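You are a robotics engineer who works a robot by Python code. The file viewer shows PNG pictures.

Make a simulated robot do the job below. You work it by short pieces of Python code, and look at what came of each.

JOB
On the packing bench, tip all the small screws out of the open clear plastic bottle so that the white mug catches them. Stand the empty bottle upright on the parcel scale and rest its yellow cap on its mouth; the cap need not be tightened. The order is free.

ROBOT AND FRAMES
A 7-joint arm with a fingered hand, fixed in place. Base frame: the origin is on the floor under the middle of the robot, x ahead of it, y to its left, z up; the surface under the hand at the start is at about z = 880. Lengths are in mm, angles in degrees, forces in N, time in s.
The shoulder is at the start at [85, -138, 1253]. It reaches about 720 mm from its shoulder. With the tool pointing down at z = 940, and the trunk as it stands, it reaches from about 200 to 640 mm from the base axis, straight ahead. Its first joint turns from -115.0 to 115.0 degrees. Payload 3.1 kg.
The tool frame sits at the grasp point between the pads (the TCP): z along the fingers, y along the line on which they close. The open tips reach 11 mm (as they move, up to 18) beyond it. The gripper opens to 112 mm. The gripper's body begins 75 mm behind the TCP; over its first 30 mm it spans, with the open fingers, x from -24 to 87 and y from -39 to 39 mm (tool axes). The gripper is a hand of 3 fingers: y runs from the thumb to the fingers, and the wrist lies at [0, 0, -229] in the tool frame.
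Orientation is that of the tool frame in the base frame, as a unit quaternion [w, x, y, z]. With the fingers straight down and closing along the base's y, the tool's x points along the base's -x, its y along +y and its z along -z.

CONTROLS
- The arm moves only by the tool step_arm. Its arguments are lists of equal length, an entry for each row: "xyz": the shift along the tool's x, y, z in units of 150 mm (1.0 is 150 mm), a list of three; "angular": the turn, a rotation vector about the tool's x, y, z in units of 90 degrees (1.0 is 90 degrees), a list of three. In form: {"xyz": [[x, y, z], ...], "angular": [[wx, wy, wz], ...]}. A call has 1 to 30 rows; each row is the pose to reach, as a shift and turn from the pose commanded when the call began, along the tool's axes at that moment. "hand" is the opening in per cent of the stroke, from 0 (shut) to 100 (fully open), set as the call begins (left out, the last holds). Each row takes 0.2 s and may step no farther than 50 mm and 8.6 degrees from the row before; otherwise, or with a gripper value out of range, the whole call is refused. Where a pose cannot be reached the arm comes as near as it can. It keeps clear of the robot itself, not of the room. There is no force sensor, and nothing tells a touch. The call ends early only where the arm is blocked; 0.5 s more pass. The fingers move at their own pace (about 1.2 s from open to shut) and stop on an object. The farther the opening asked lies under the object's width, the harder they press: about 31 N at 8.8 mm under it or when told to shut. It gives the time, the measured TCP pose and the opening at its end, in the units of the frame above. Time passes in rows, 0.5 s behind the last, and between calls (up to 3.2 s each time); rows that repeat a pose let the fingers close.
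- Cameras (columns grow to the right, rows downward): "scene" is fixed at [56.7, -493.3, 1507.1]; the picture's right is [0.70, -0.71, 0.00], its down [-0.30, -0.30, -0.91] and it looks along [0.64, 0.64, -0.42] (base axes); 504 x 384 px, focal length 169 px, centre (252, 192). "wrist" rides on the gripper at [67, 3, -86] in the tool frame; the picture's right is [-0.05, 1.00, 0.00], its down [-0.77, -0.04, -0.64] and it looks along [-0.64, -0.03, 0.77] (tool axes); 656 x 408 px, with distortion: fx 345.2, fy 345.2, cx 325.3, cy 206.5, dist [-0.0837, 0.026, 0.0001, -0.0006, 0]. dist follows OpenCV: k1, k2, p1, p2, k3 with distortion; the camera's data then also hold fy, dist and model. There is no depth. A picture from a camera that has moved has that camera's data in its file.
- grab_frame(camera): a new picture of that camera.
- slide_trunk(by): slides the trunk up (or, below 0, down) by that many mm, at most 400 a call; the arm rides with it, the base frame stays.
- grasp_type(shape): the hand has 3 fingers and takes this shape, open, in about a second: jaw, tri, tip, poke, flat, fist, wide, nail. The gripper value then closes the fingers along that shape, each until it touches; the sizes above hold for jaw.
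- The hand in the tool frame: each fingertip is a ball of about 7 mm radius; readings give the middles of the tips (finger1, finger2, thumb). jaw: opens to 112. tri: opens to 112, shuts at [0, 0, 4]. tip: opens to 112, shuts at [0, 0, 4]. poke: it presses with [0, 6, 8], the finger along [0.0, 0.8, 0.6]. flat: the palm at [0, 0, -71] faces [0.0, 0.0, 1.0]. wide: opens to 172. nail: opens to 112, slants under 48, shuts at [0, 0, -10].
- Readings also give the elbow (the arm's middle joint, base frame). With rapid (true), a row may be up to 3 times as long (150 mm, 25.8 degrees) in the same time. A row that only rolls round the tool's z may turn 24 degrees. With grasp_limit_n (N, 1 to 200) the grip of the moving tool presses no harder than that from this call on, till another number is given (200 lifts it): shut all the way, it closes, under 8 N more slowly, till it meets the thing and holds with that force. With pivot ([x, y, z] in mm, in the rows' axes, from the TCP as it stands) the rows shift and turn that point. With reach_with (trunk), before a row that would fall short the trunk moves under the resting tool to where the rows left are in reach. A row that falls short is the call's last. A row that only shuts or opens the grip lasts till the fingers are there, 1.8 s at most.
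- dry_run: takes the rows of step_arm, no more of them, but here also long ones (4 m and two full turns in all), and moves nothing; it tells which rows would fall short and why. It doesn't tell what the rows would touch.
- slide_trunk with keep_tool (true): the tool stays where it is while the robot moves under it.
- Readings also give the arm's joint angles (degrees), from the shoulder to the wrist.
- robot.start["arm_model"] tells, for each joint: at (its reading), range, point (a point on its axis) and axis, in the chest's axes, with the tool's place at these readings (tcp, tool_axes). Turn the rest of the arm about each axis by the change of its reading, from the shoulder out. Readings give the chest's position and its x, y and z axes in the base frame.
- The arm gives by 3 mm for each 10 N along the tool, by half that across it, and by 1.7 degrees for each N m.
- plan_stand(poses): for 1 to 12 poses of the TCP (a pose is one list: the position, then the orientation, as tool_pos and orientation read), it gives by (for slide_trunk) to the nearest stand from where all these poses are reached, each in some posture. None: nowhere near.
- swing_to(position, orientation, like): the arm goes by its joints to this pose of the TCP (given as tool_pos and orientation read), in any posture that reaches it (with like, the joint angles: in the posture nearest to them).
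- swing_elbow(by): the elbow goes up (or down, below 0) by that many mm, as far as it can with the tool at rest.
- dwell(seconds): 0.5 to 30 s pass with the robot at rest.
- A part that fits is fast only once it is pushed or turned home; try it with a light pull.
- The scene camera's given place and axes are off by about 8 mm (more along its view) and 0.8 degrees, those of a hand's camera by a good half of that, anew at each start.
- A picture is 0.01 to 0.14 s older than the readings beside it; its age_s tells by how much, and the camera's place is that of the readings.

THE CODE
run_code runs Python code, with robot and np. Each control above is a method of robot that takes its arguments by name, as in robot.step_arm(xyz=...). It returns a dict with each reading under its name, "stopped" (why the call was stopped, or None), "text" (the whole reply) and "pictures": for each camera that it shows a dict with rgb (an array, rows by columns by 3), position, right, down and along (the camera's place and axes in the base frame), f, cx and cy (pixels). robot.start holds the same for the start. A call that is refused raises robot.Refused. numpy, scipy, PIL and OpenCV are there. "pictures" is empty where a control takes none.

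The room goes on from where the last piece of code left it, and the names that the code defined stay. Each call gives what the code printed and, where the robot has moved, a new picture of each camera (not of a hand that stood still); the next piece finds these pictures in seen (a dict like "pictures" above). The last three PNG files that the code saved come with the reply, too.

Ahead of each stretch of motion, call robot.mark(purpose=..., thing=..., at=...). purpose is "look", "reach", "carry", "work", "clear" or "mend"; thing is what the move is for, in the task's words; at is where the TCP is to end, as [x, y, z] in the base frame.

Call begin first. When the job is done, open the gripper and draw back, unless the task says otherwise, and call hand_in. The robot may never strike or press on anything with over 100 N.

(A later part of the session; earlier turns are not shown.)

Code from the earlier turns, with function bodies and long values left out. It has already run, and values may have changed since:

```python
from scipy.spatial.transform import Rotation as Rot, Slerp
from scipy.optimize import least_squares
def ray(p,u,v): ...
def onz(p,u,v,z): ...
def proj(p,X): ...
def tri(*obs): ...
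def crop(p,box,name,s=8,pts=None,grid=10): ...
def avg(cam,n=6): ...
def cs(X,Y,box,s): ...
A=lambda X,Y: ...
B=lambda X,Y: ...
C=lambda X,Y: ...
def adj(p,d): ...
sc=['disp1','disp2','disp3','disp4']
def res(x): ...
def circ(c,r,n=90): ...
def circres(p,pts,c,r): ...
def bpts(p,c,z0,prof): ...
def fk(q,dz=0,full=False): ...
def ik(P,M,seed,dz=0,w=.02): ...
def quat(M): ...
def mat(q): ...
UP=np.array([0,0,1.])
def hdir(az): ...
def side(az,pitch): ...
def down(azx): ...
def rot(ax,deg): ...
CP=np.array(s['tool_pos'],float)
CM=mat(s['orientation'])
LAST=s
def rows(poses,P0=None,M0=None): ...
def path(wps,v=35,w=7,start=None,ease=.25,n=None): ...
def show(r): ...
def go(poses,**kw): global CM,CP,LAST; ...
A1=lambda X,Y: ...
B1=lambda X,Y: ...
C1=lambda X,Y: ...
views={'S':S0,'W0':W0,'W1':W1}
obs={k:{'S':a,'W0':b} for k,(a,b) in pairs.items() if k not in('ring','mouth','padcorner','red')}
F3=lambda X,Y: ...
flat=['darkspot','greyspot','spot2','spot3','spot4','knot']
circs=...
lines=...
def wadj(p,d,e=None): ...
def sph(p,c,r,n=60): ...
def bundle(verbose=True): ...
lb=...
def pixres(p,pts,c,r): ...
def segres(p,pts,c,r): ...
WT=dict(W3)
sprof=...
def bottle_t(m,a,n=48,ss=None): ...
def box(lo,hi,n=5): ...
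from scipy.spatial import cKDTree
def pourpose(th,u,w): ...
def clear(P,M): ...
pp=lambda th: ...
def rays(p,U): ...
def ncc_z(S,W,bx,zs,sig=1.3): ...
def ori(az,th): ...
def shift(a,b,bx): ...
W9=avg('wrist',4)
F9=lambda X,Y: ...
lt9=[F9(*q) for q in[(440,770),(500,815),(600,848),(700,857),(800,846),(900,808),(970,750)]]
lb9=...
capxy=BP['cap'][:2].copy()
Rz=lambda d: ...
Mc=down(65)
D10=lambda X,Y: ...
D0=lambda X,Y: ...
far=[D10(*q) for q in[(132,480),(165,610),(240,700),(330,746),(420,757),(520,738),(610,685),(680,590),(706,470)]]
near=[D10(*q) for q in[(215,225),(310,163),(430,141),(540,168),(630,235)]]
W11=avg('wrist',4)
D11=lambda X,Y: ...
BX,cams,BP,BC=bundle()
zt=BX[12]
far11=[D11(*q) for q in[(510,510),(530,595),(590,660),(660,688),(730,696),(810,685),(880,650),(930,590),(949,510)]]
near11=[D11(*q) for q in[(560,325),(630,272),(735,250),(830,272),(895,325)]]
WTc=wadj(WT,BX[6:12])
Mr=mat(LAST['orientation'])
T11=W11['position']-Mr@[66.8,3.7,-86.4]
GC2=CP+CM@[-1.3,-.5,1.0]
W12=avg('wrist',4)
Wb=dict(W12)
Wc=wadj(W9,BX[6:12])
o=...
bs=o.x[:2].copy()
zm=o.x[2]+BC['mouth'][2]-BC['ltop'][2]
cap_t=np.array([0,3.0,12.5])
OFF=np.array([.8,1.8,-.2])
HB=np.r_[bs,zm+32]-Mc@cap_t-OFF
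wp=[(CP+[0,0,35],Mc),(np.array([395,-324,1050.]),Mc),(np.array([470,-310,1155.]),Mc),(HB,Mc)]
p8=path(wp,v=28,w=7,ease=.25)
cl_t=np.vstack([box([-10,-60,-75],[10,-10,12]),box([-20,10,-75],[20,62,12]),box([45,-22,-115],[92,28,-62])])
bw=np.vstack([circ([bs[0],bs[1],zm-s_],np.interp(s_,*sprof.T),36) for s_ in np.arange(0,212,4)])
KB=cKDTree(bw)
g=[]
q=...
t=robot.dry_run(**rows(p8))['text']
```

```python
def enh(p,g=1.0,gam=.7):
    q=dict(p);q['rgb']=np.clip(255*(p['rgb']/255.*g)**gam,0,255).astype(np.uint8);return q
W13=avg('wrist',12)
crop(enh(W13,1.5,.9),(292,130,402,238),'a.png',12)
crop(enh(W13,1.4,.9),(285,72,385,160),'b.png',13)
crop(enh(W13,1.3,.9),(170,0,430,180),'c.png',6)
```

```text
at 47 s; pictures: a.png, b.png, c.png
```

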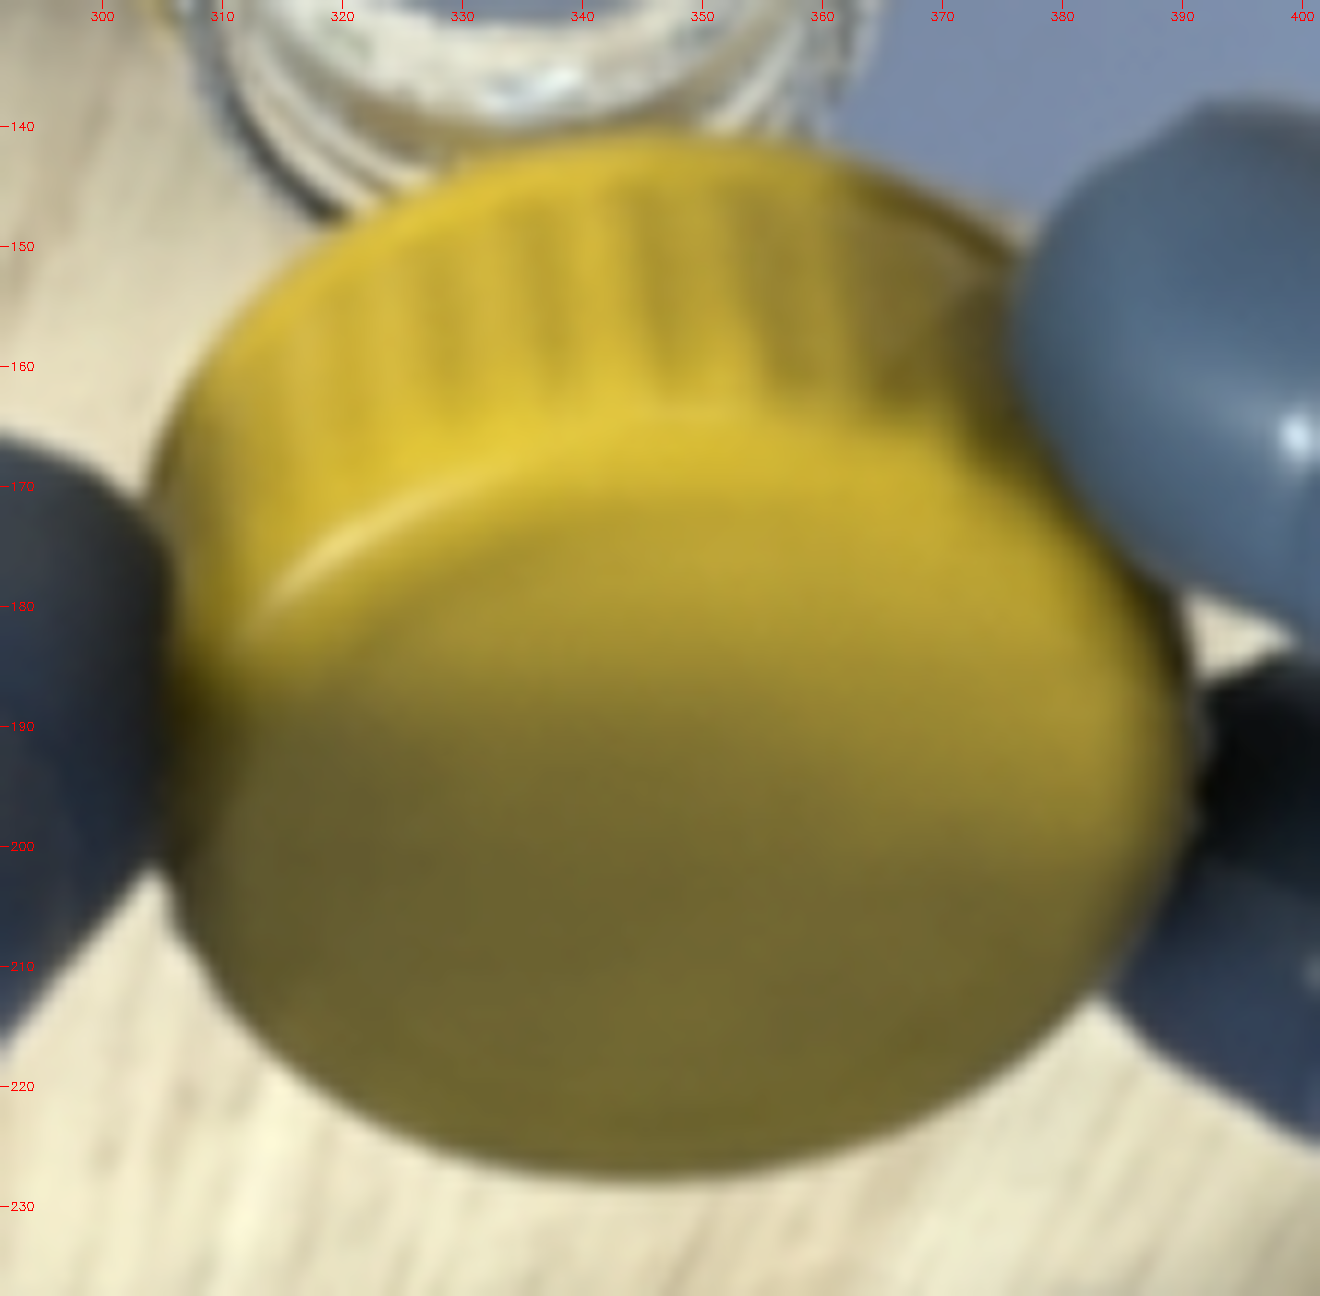

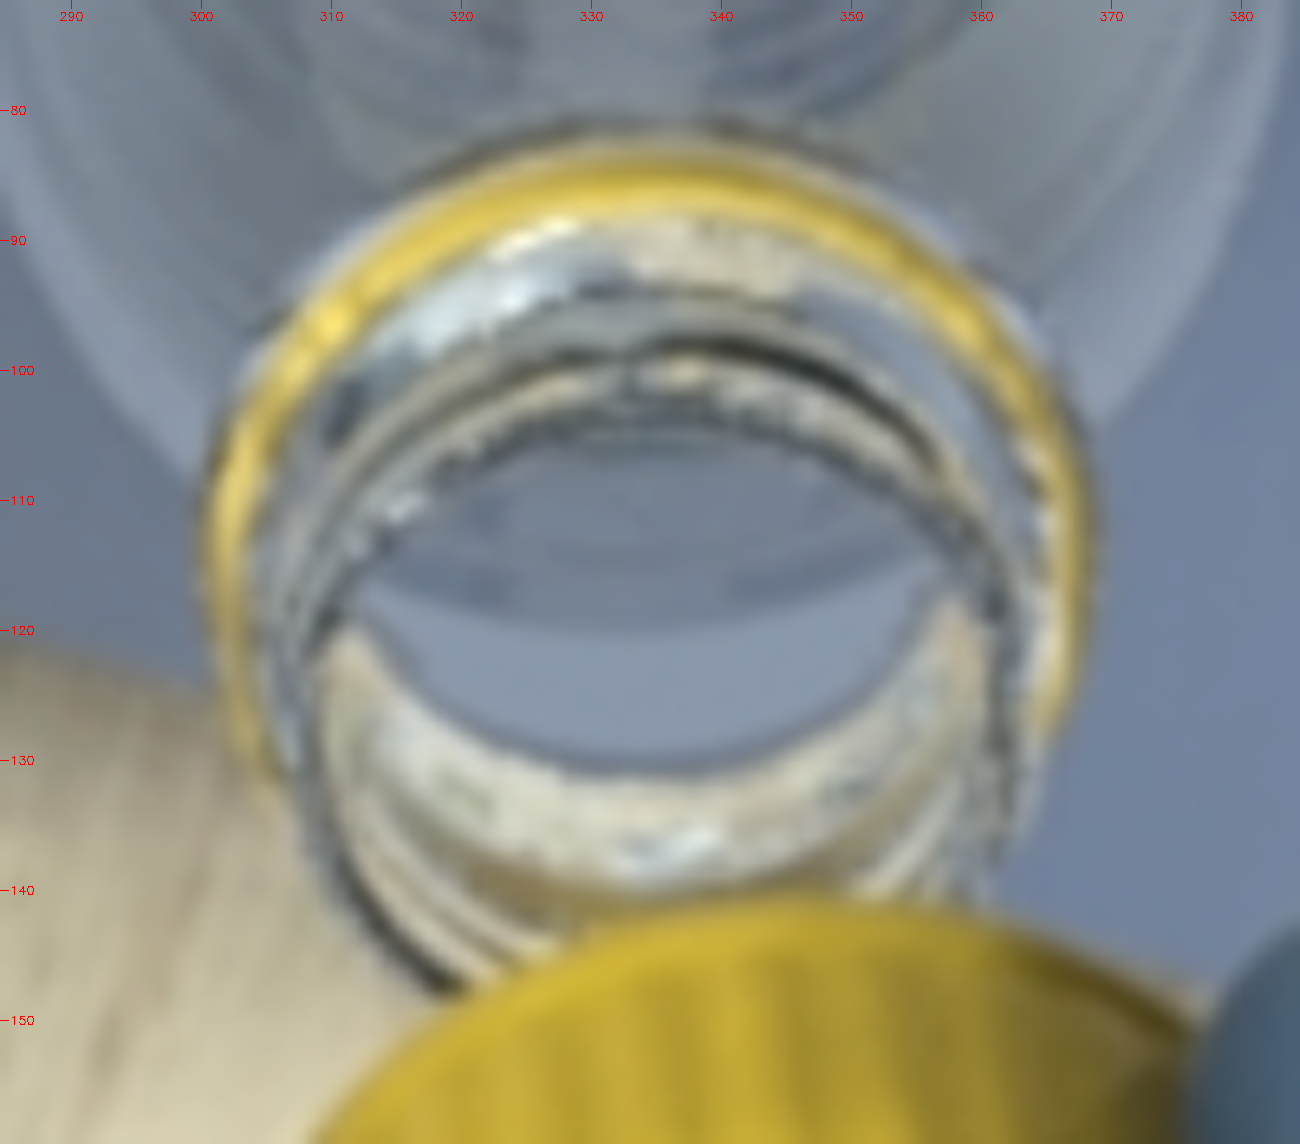

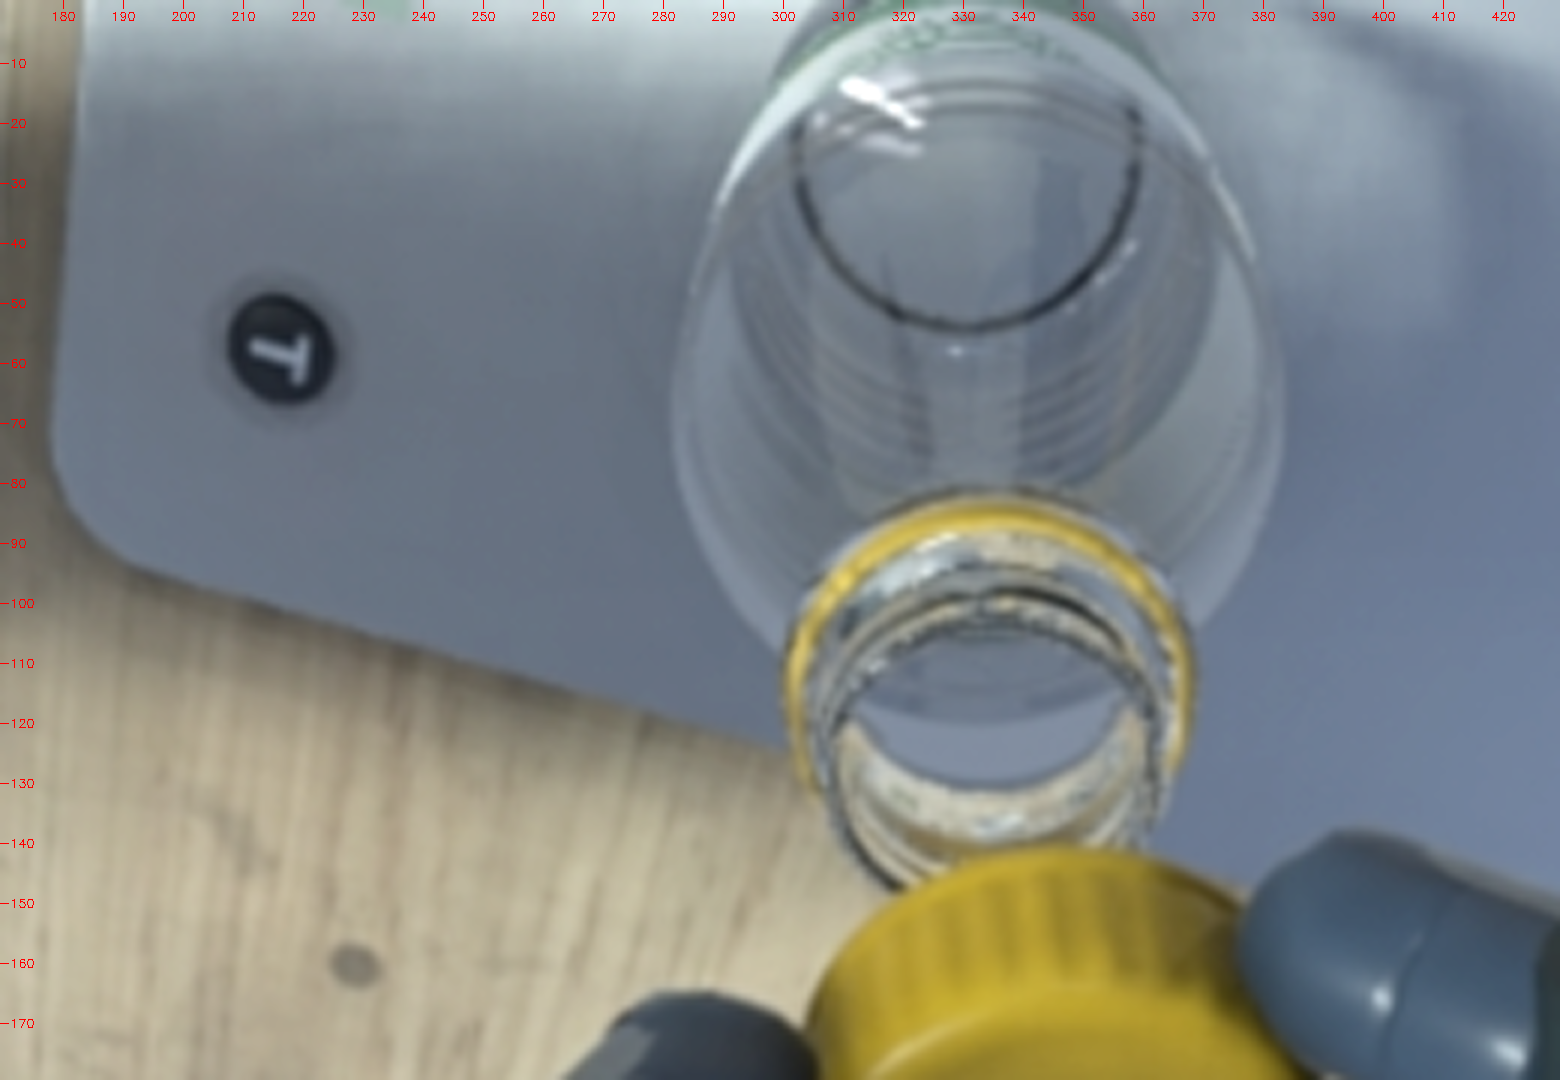

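```python
E=lambda X,Y:cs(X,Y,(292,130),12);Fb=lambda X,Y:cs(X,Y,(285,72),13);Fc=lambda X,Y:cs(X,Y,(170,0),6)
views['W13']=W13;views['W9']=W9
obs['T']['W13']=Fc(281,350);obs['darkspot']['W13']=Fc(355,966)
lines['right']['W13']=[Fc(200,585),Fc(500,668),Fc(770,745)]
lip13=[Fb(*q) for q in[(430,990),(352,905),(312,790),(322,640),(380,535),(470,460),(630,410),(770,425),(880,470),(960,535),(1000,640),(1005,780)]]
circs['lip2']=([548,-295,1116,12],{'W13':lip13})
def bundle2():
    names=list(obs);vw=[v for v in views if v!='S']
    X0=np.array([BP[k] for k in names]);n1=14+6*len(vw);n2=n1+3*len(names)
    def cams(x):
        c={'S':adj(views['S'],x[:6])}
        for i,v in enumerate(vw):c[v]=wadj(views[v],x[6:12],x[14+6*i:20+6*i])
        return c
    def res(x):
        c=cams(x);zt,zs=x[12:14];r=[x[:3]/5,x[3:6]/.5,(x[6:9]-[-3.7,1.2,-6])/[.8,1,1.5],x[9:12]/.3,[(zt-880)/2]]
        r.append((x[14:n1].reshape(-1,6)/[.6,.6,.6,.12,.12,.12]).ravel())
        for k,P in zip(names,x[n1:n2].reshape(-1,3)):
            for v,uv in obs[k].items(): r.append((proj(c[v],P)[0]-uv)/.4)
            if k in flat:r.append([(P[2]-zt)/.2])
            if k in sc:r.append([(P[2]-zs)/.2])
        m=x[n2:n2+4];b1=x[n2+4:n2+6];b2=x[n2+6:n2+8];hl,hb,hm,rl,rm,rb=x[n2+8:n2+14]
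        for v,p in circs['mug'][1].items(): r.append(circres(c[v],p,m[:3],m[3])/(1.5 if v=='S' else 1))
        for v,p in circs['ltop'][1].items(): r.append(circres(c[v],p,np.r_[b1,zt+hl],rl)/(1.5 if v=='S' else .4 if v=='W2' else 1))
        for v,p in circs['mouth'][1].items(): r.append(circres(c[v],p,np.r_[b1,zt+hm],rm)/(1.2 if v=='S' else .7))
        r+=[circres(c['W9'],lt9,np.r_[b2,zs+hl],rl)/.4,segres(c['W9'],lb9,np.r_[b2,zs+hb],rl),segres(c['W2'],lb,np.r_[b1,zt+hb],rl)]
        r+=[circres(c['W13'],lip13,np.r_[b2,zs+hm],rm)/.4,circres(c['W13'],base13,np.r_[b2,zs+.5],rb)/.6]
        for k,l in zip(lines,x[n2+14:].reshape(-1,2)):
            for v,pts in lines[k].items(): r.append([(onz(c[v],*uv,zs)@hdir(l[0])-l[1])/(2.5 if v=='S' else 1.2) for uv in pts])
        return np.concatenate(r)
    x0=np.r_[BX[:14],np.zeros(6*len(vw)),X0.ravel(),BC['mug'],496,-473,548,-295,112,64,213,32,12,27,-45.5,758,44.7,75.8]
    o=least_squares(res,x0,loss='soft_l1',x_scale='jac');x=o.x;sd=np.sqrt(np.diag(np.linalg.inv(o.jac.T@o.jac)))
    print('cost',o.cost,len(o.fun),'wrist',x[6:12],'zt,zs',x[12:14],sd[12:14]);print('bottle',x[n2+4:n2+14],sd[n2+4:n2+14]);print(dict(zip(vw,x[14:n1].reshape(-1,6))))
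    return x,cams(x),np.r_[x[n2+6:n2+8],x[13]+x[n2+10]]
base13=[Fc(*q) for q in[(797,150),(806,215),(850,285),(905,318),(970,330),(1040,312),(1095,265),(1128,200),(1138,130)]]
X2,cams2,LIP=bundle2()
WTc=wadj(WT,X2[6:12]);c13=cams2['W13']
def w2t(c,X):
    R1=np.c_[c['right'],c['down'],c['along']];R2=np.c_[WTc['right'],WTc['down'],WTc['along']]
    return WTc['position']+R2@np.linalg.solve(R1,X-c['position']),R2@np.linalg.solve(R1,UP)
print('lip in tool',w2t(c13,LIP))
def circ3(c,a,r,n=360):
    b=np.cross(a,[0,1,0]);b/=np.linalg.norm(b);d=np.cross(a,b);t=np.linspace(0,2*np.pi,n,endpoint=False);return c+r*(np.outer(np.cos(t),b)+np.outer(np.sin(t),d))
def seg3(p,pts,X):
    a=proj(p,X);b=np.roll(a,-1,0);out=[]
    for q in pts:
        i=np.argmin(np.linalg.norm((a+b)/2-q,axis=1));d=b[i]-a[i];e=q-a[i];out.append((d[0]*e[1]-d[1]*e[0])/np.linalg.norm(d))
    return np.array(out)
near13=[E(*q) for q in[(150,480),(190,385),(260,295),(340,228),(480,160),(650,132),(820,152),(930,197),(1015,252)]]
far13=[E(*q) for q in[(170,915),(225,1015),(330,1108),(470,1165),(640,1185),(800,1166),(950,1108),(1060,1028),(1199,740),(1195,680)]]
def capres(x,cam,ne,fa,r=15.28,hh=11.86):
    a=np.array([x[3],x[4],-1.]);a/=np.linalg.norm(a);return np.r_[seg3(cam,ne,circ3(x[:3],a,r)),seg3(cam,fa,circ3(x[:3]+a*hh,a,r))]
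o=least_squares(lambda x:capres(x,WTc,near11,far11),[-1,0,13,.001,.001],diff_step=1e-3);print('cap on table (tool)',o.x[:3],np.degrees(o.x[3:]),o.fun)
o=least_squares(lambda x:capres(x,WTc,near13,far13),[1,3,12,.01,.01],diff_step=1e-3);print('cap held (tool)',o.x[:3],np.degrees(o.x[3:]),o.fun)
CAPX=o.x
```

```text
cost 40.18107227083995 304 wrist [-4.    1.96 -6.64  0.21  0.15  0.01] zt,zs [877.42 901.69] [1.44 1.51]
bottle [ 495.63 -472.71  547.15 -294.23  113.     64.58  213.84   31.82   11.99   26.5 ] [0.84 0.6  0.84 0.56 1.06 1.2  1.03 0.26 0.16 0.31]
{'W0': array([ 0.41, -0.16, -0.12, -0.02, -0.05,  0.01]), 'W1': array([-0.25,  0.13, -0.04, -0.02, -0.02, -0.02]), 'W10': array([ 0.43, -0.2 ,  0.1 , -0.03, -0.04,  0.05]), 'W2': array([ 0.09, -0.44,  0.33, -0.02,  0.03, -0.01]), 'W11': array([-0.72,  0.19,  0.08,  0.  ,  0.03, -0.03]), 'W13': array([ 0.48,  0.14, -0.16,  0.06, -0.12, -0.04]), 'W9': array([-0.59,  0.28, -0.02,  0.01,  0.04,  0.  ])}
lip in tool (array([ 0.88,  1.12, 45.04]), array([-0., -0., -1.]))
cap on table (tool) [-3.31  0.14 13.99] [ 3.1  -0.45] [ 0.13  0.04  0.08  0.22 -0.13 -0.38 -0.03  0.39 -0.16 -0.31  0.13  0.42 -0.02 -0.39]
cap held (tool) [-3.18  3.75 13.92] [-0.98  2.73] [ 0.34  0.17  0.01  0.03  0.01 -0.16 -0.14 -0.11  0.37 -0.42 -0.14  0.1  -0.04 -0.07  0.13  0.19  0.05 -0.16 -0.1 ]
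at 47 s; pictures: none, as the robot has not moved
```

```python
def t2w(c,X):
    R1=np.c_[c['right'],c['down'],c['along']];R2=np.c_[WTc['right'],WTc['down'],WTc['along']]
    return c['position']+(R1@np.linalg.solve(R2,(np.atleast_2d(X)-WTc['position']).T)).T
ca=np.array([CAPX[3],CAPX[4],-1.]);ca/=np.linalg.norm(ca)
cw=t2w(c13,np.vstack([circ3(CAPX[:3],ca,15.28,40),circ3(CAPX[:3]+11.86*ca,ca,15.28,40)]))
S13=avg('scene',20);Sc=adj(S13,X2[:6])
pts=proj(Sc,np.vstack([cw,circ(LIP,12.5,40),circ(LIP-[0,0,14.5],16,50),circ(np.r_[LIP[:2],X2[13]],26.5,50)]))
crop(enh(Sc,1.1,1),(295,212,330,247),'a.png',30,pts,grid=5)
crop(enh(Sc,1.1,1),(295,212,330,247),'b.png',30,grid=5)
lt_,_=w2t(c13,LIP)
crop(enh(dict(W13,**{k:WTc[k] for k in('position','right','down','along')}),1.4,.9),(285,72,402,238),'c.png',8,proj(WTc,np.vstack([circ3(CAPX[:3],ca,15.28,90),circ3(CAPX[:3]+11.86*ca,ca,15.28,90),circ3(lt_,-UP,12,90),circ3(lt_+[0,0,14.5],-UP,16,90)])))
```

```text
at 47 s; pictures: a.png, b.png, c.png
```

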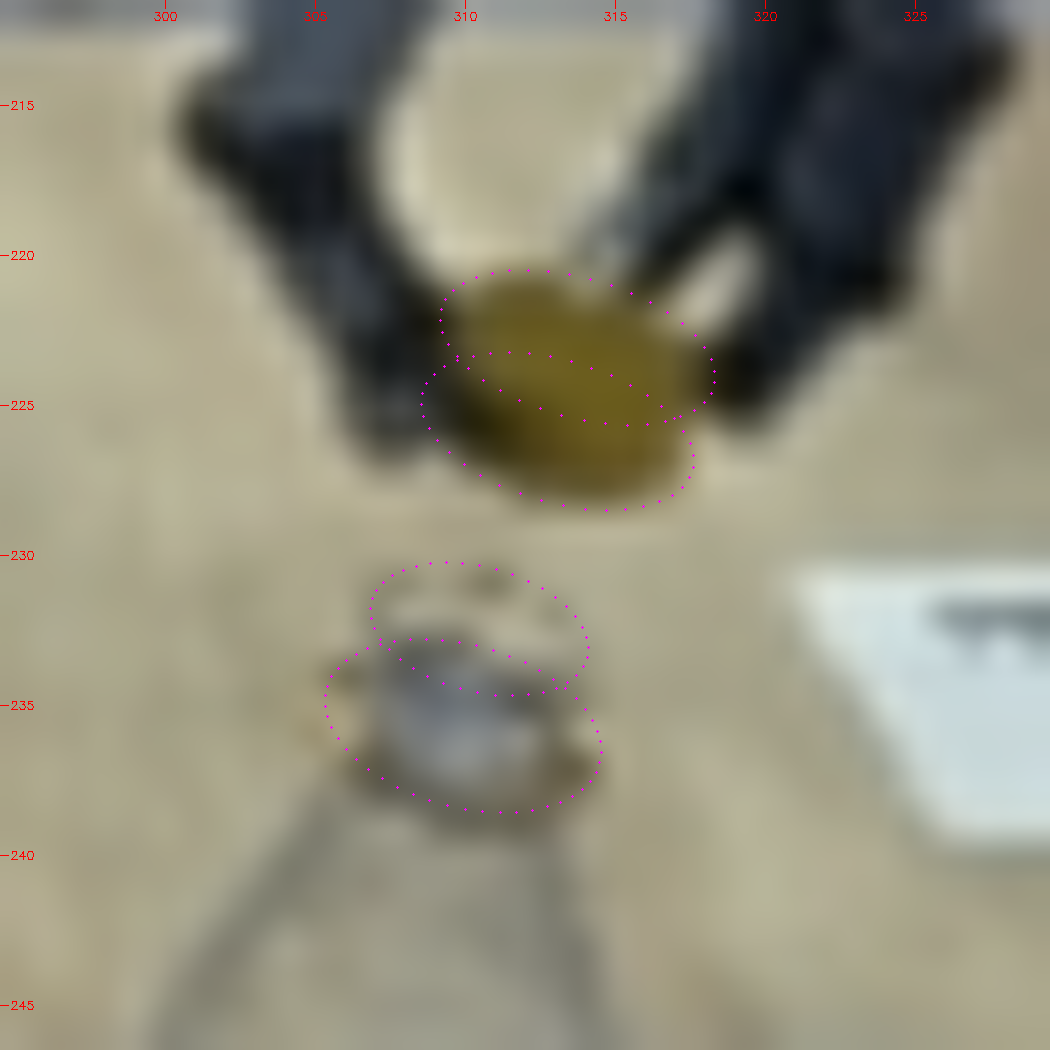

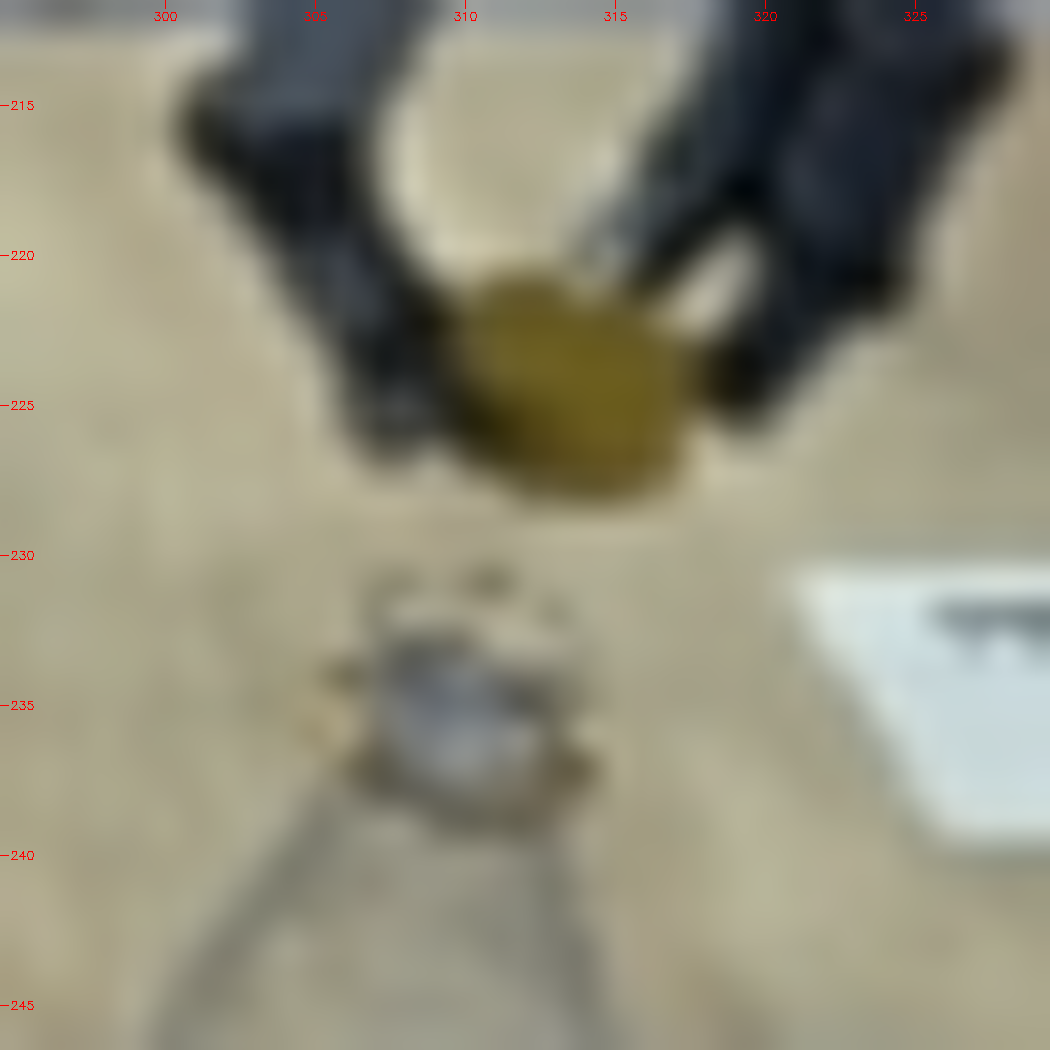

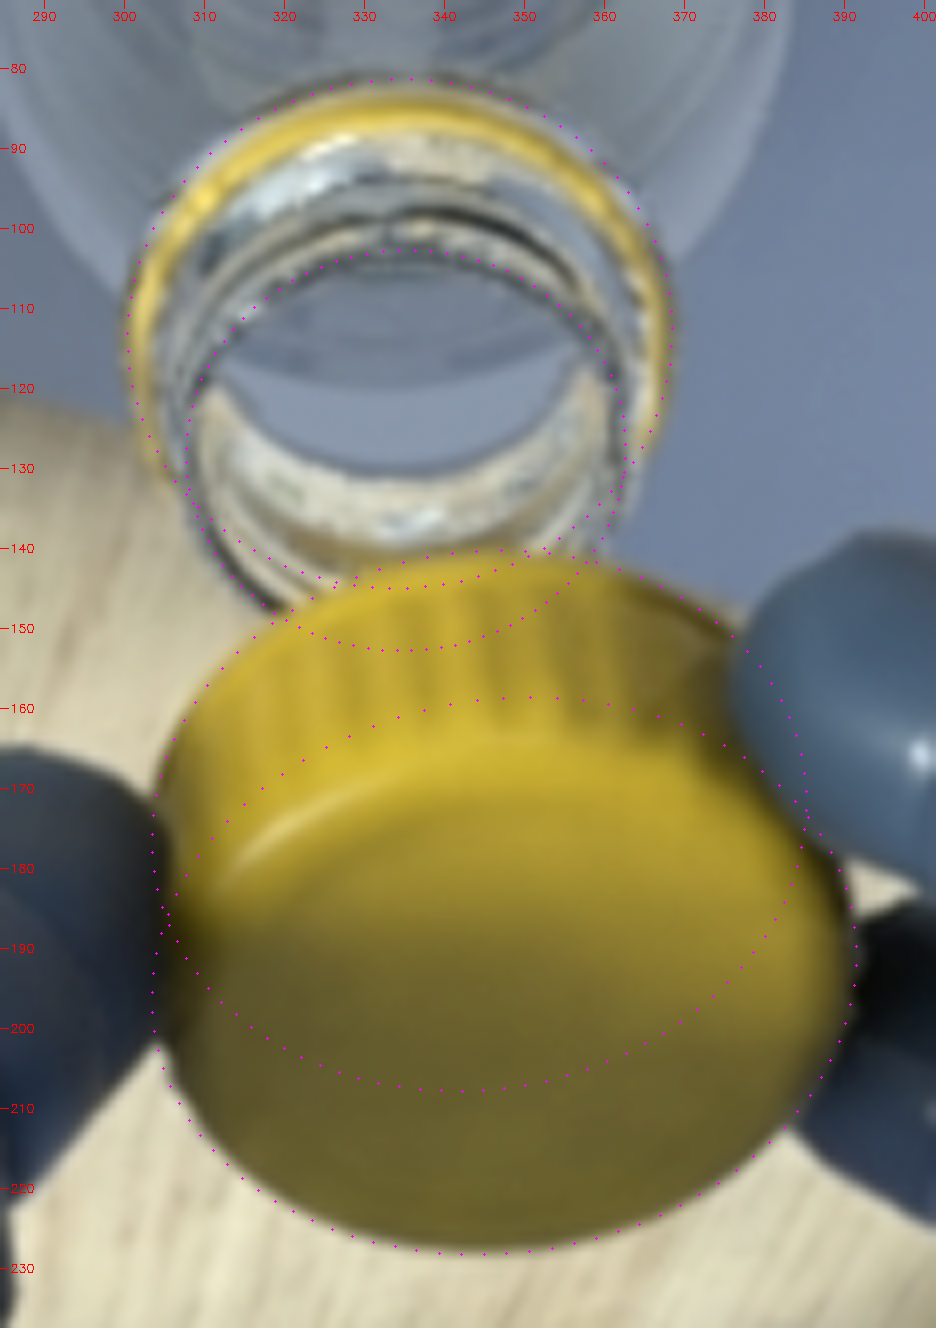

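```python
lip_t,up_t=w2t(c13,LIP);print(lip_t,up_t*100)
capb=np.array([-3.0,3.75,13.8]);a_=np.array([0,.042,-1.]);a_/=np.linalg.norm(a_)
Rl=Rot.from_rotvec(np.cross(a_,up_t)).as_matrix()
tgt=lip_t+3.5*up_t
dP=tgt-Rl@capb;print(dP,np.degrees(np.cross(a_,up_t)))
P_al,M_al=CP+CM@dP,CM@Rl
upc=CM@up_t
p9=path([(P_al+upc*10,M_al),(P_al,M_al)],v=7,w=1.2,ease=.35)
robot.mark(purpose='carry',thing='yellow cap, onto the mouth of the bottle',at=(P_al-upc*10).tolist())
r=go(p9)
W14=avg('wrist',10);S14=avg('scene',16)
lip14=capb-3.5*a_
tool=lambda p:dict(p,**{k:WTc[k] for k in('position','right','down','along')})
crop(enh(tool(W14),1.4,.9),(285,100,405,238),'a.png',9,proj(WTc,np.vstack([circ3(CAPX[:3],ca,15.28,90),circ3(lip14,a_,12,90),circ3(lip14-14.5*a_,a_,16,90)])))
crop(enh(W14,1.4,.9),(285,100,405,238),'b.png',9)
crop(enh(S14,1.1,1),(295,215,330,250),'c.png',30,grid=5)
```

```text
[ 0.88  1.12 45.04] [  -0.18   -0.32 -100.  ]
[ 3.85 -3.26 27.92] [-2.59  0.1   0.  ]
{'t': 48.2, 'stopped': None, 'tool_pos': [543.1, -288.5, 1132.0], 'orientation': [0.019, 0.842, 0.539, 0.011], 'grip_width': 24.3, 'fingertips': [[9.8, 19.3, 3.8], [-9.9, 21.9, 3.5], [0.1, -17.6, 2.4]], 'joint angles': [31.2, -0.3, 43.9, 68.8, 0.2, 64.6, -6.4], 'chest position': [2.3, -0.7, 1272.4]}
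err [-0.45  1.82 -0.5 ] [-0.17  0.16  0.25]
at 48 s; pictures: scene, wrist, a.png, b.png, c.png
```

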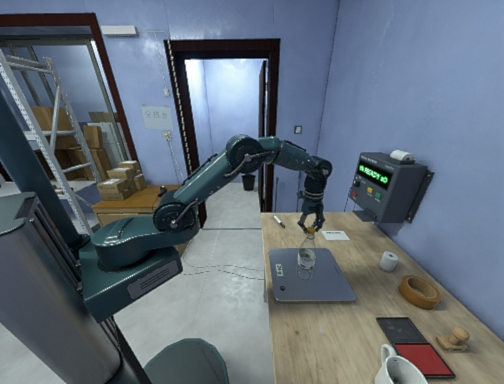

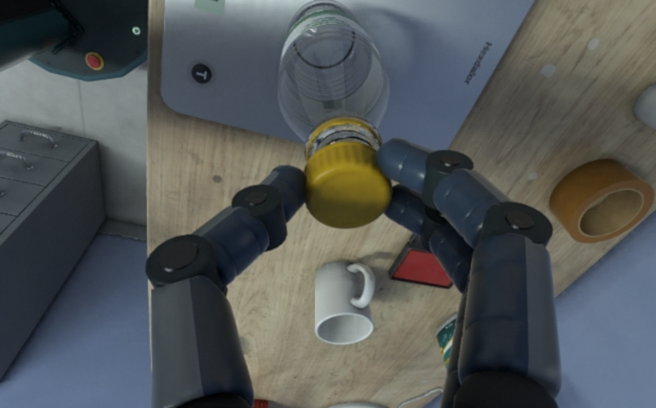

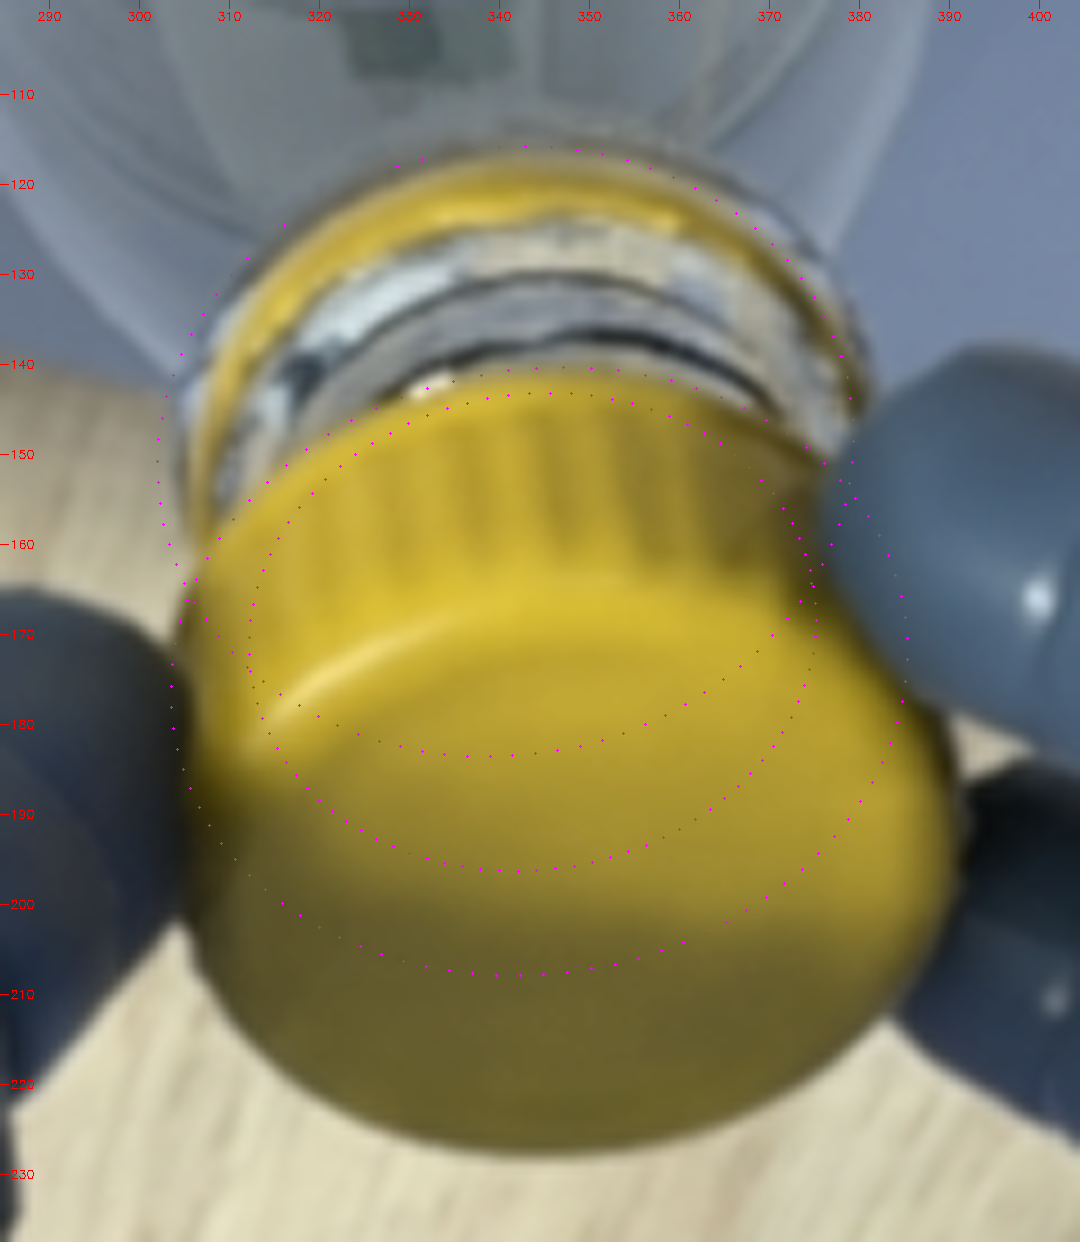

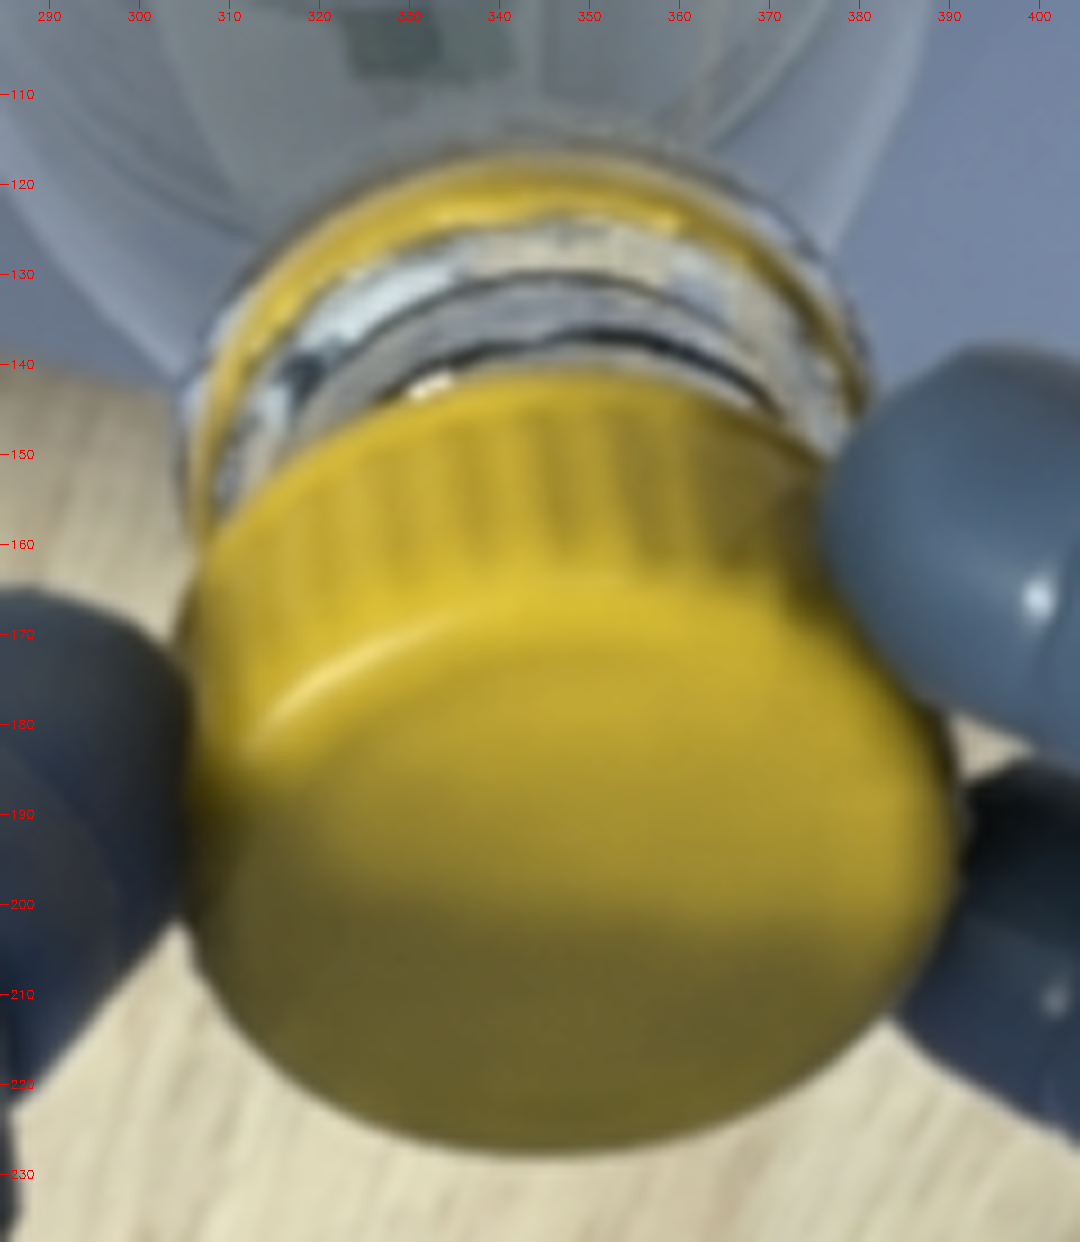

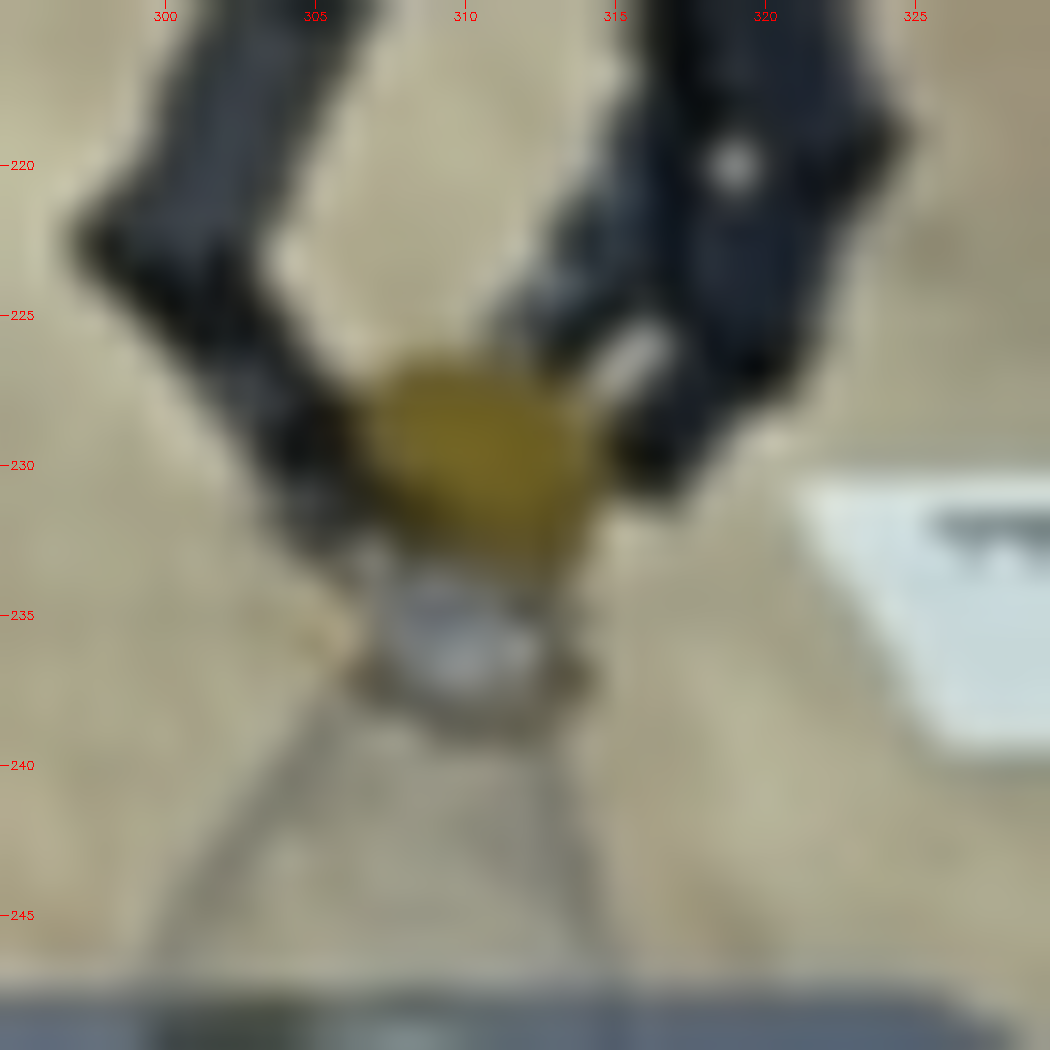

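```python
Pb=CP+CM@[0,.8,0]
p10=[(Pb-upc*d,CM) for d in(.8,2.2,4,6,8,10,11.3,12)]
robot.mark(purpose='carry',thing='yellow cap, onto the mouth of the bottle',at=p10[-1][0].tolist())
r=go(p10)
W15=avg('wrist',8);S15=avg('scene',12)
print('cap shift',shift(W14,W15,(315,165,385,232)),'T shift',shift(W14,W15,(185,58,220,92)))
lip15=capb+8.5*a_
crop(enh(tool(W15),1.4,.9),(285,100,405,238),'a.png',9,proj(WTc,np.vstack([circ3(CAPX[:3],ca,15.28,90),circ3(lip15-14.5*a_,a_,16,90)])))
crop(enh(S15,1.1,1),(270,215,335,290),'c.png',14,grid=5)
crop(enh(S14,1.1,1),(270,215,335,290),'b.png',14,grid=5)
```

```text
{'t': 50.0, 'stopped': None, 'tool_pos': [544.0, -289.2, 1123.2], 'orientation': [0.021, 0.841, 0.54, 0.012], 'grip_width': 25.2, 'fingertips': [[10.1, 19.0, 4.1], [-9.7, 20.7, 2.6], [0.2, -18.0, 2.8]], 'joint angles': [31.1, -0.3, 45.2, 69.1, 0.1, 62.8, -6.3], 'chest position': [1.6, -0.1, 1273.6]}
err [-0.32  1.45  2.67] [-0.3  -0.06  0.41]
cap shift [0.05 6.23 0.93] T shift [-5.41  4.28  1.  ]
at 50 s; pictures: scene, wrist, a.png, c.png, b.png
```

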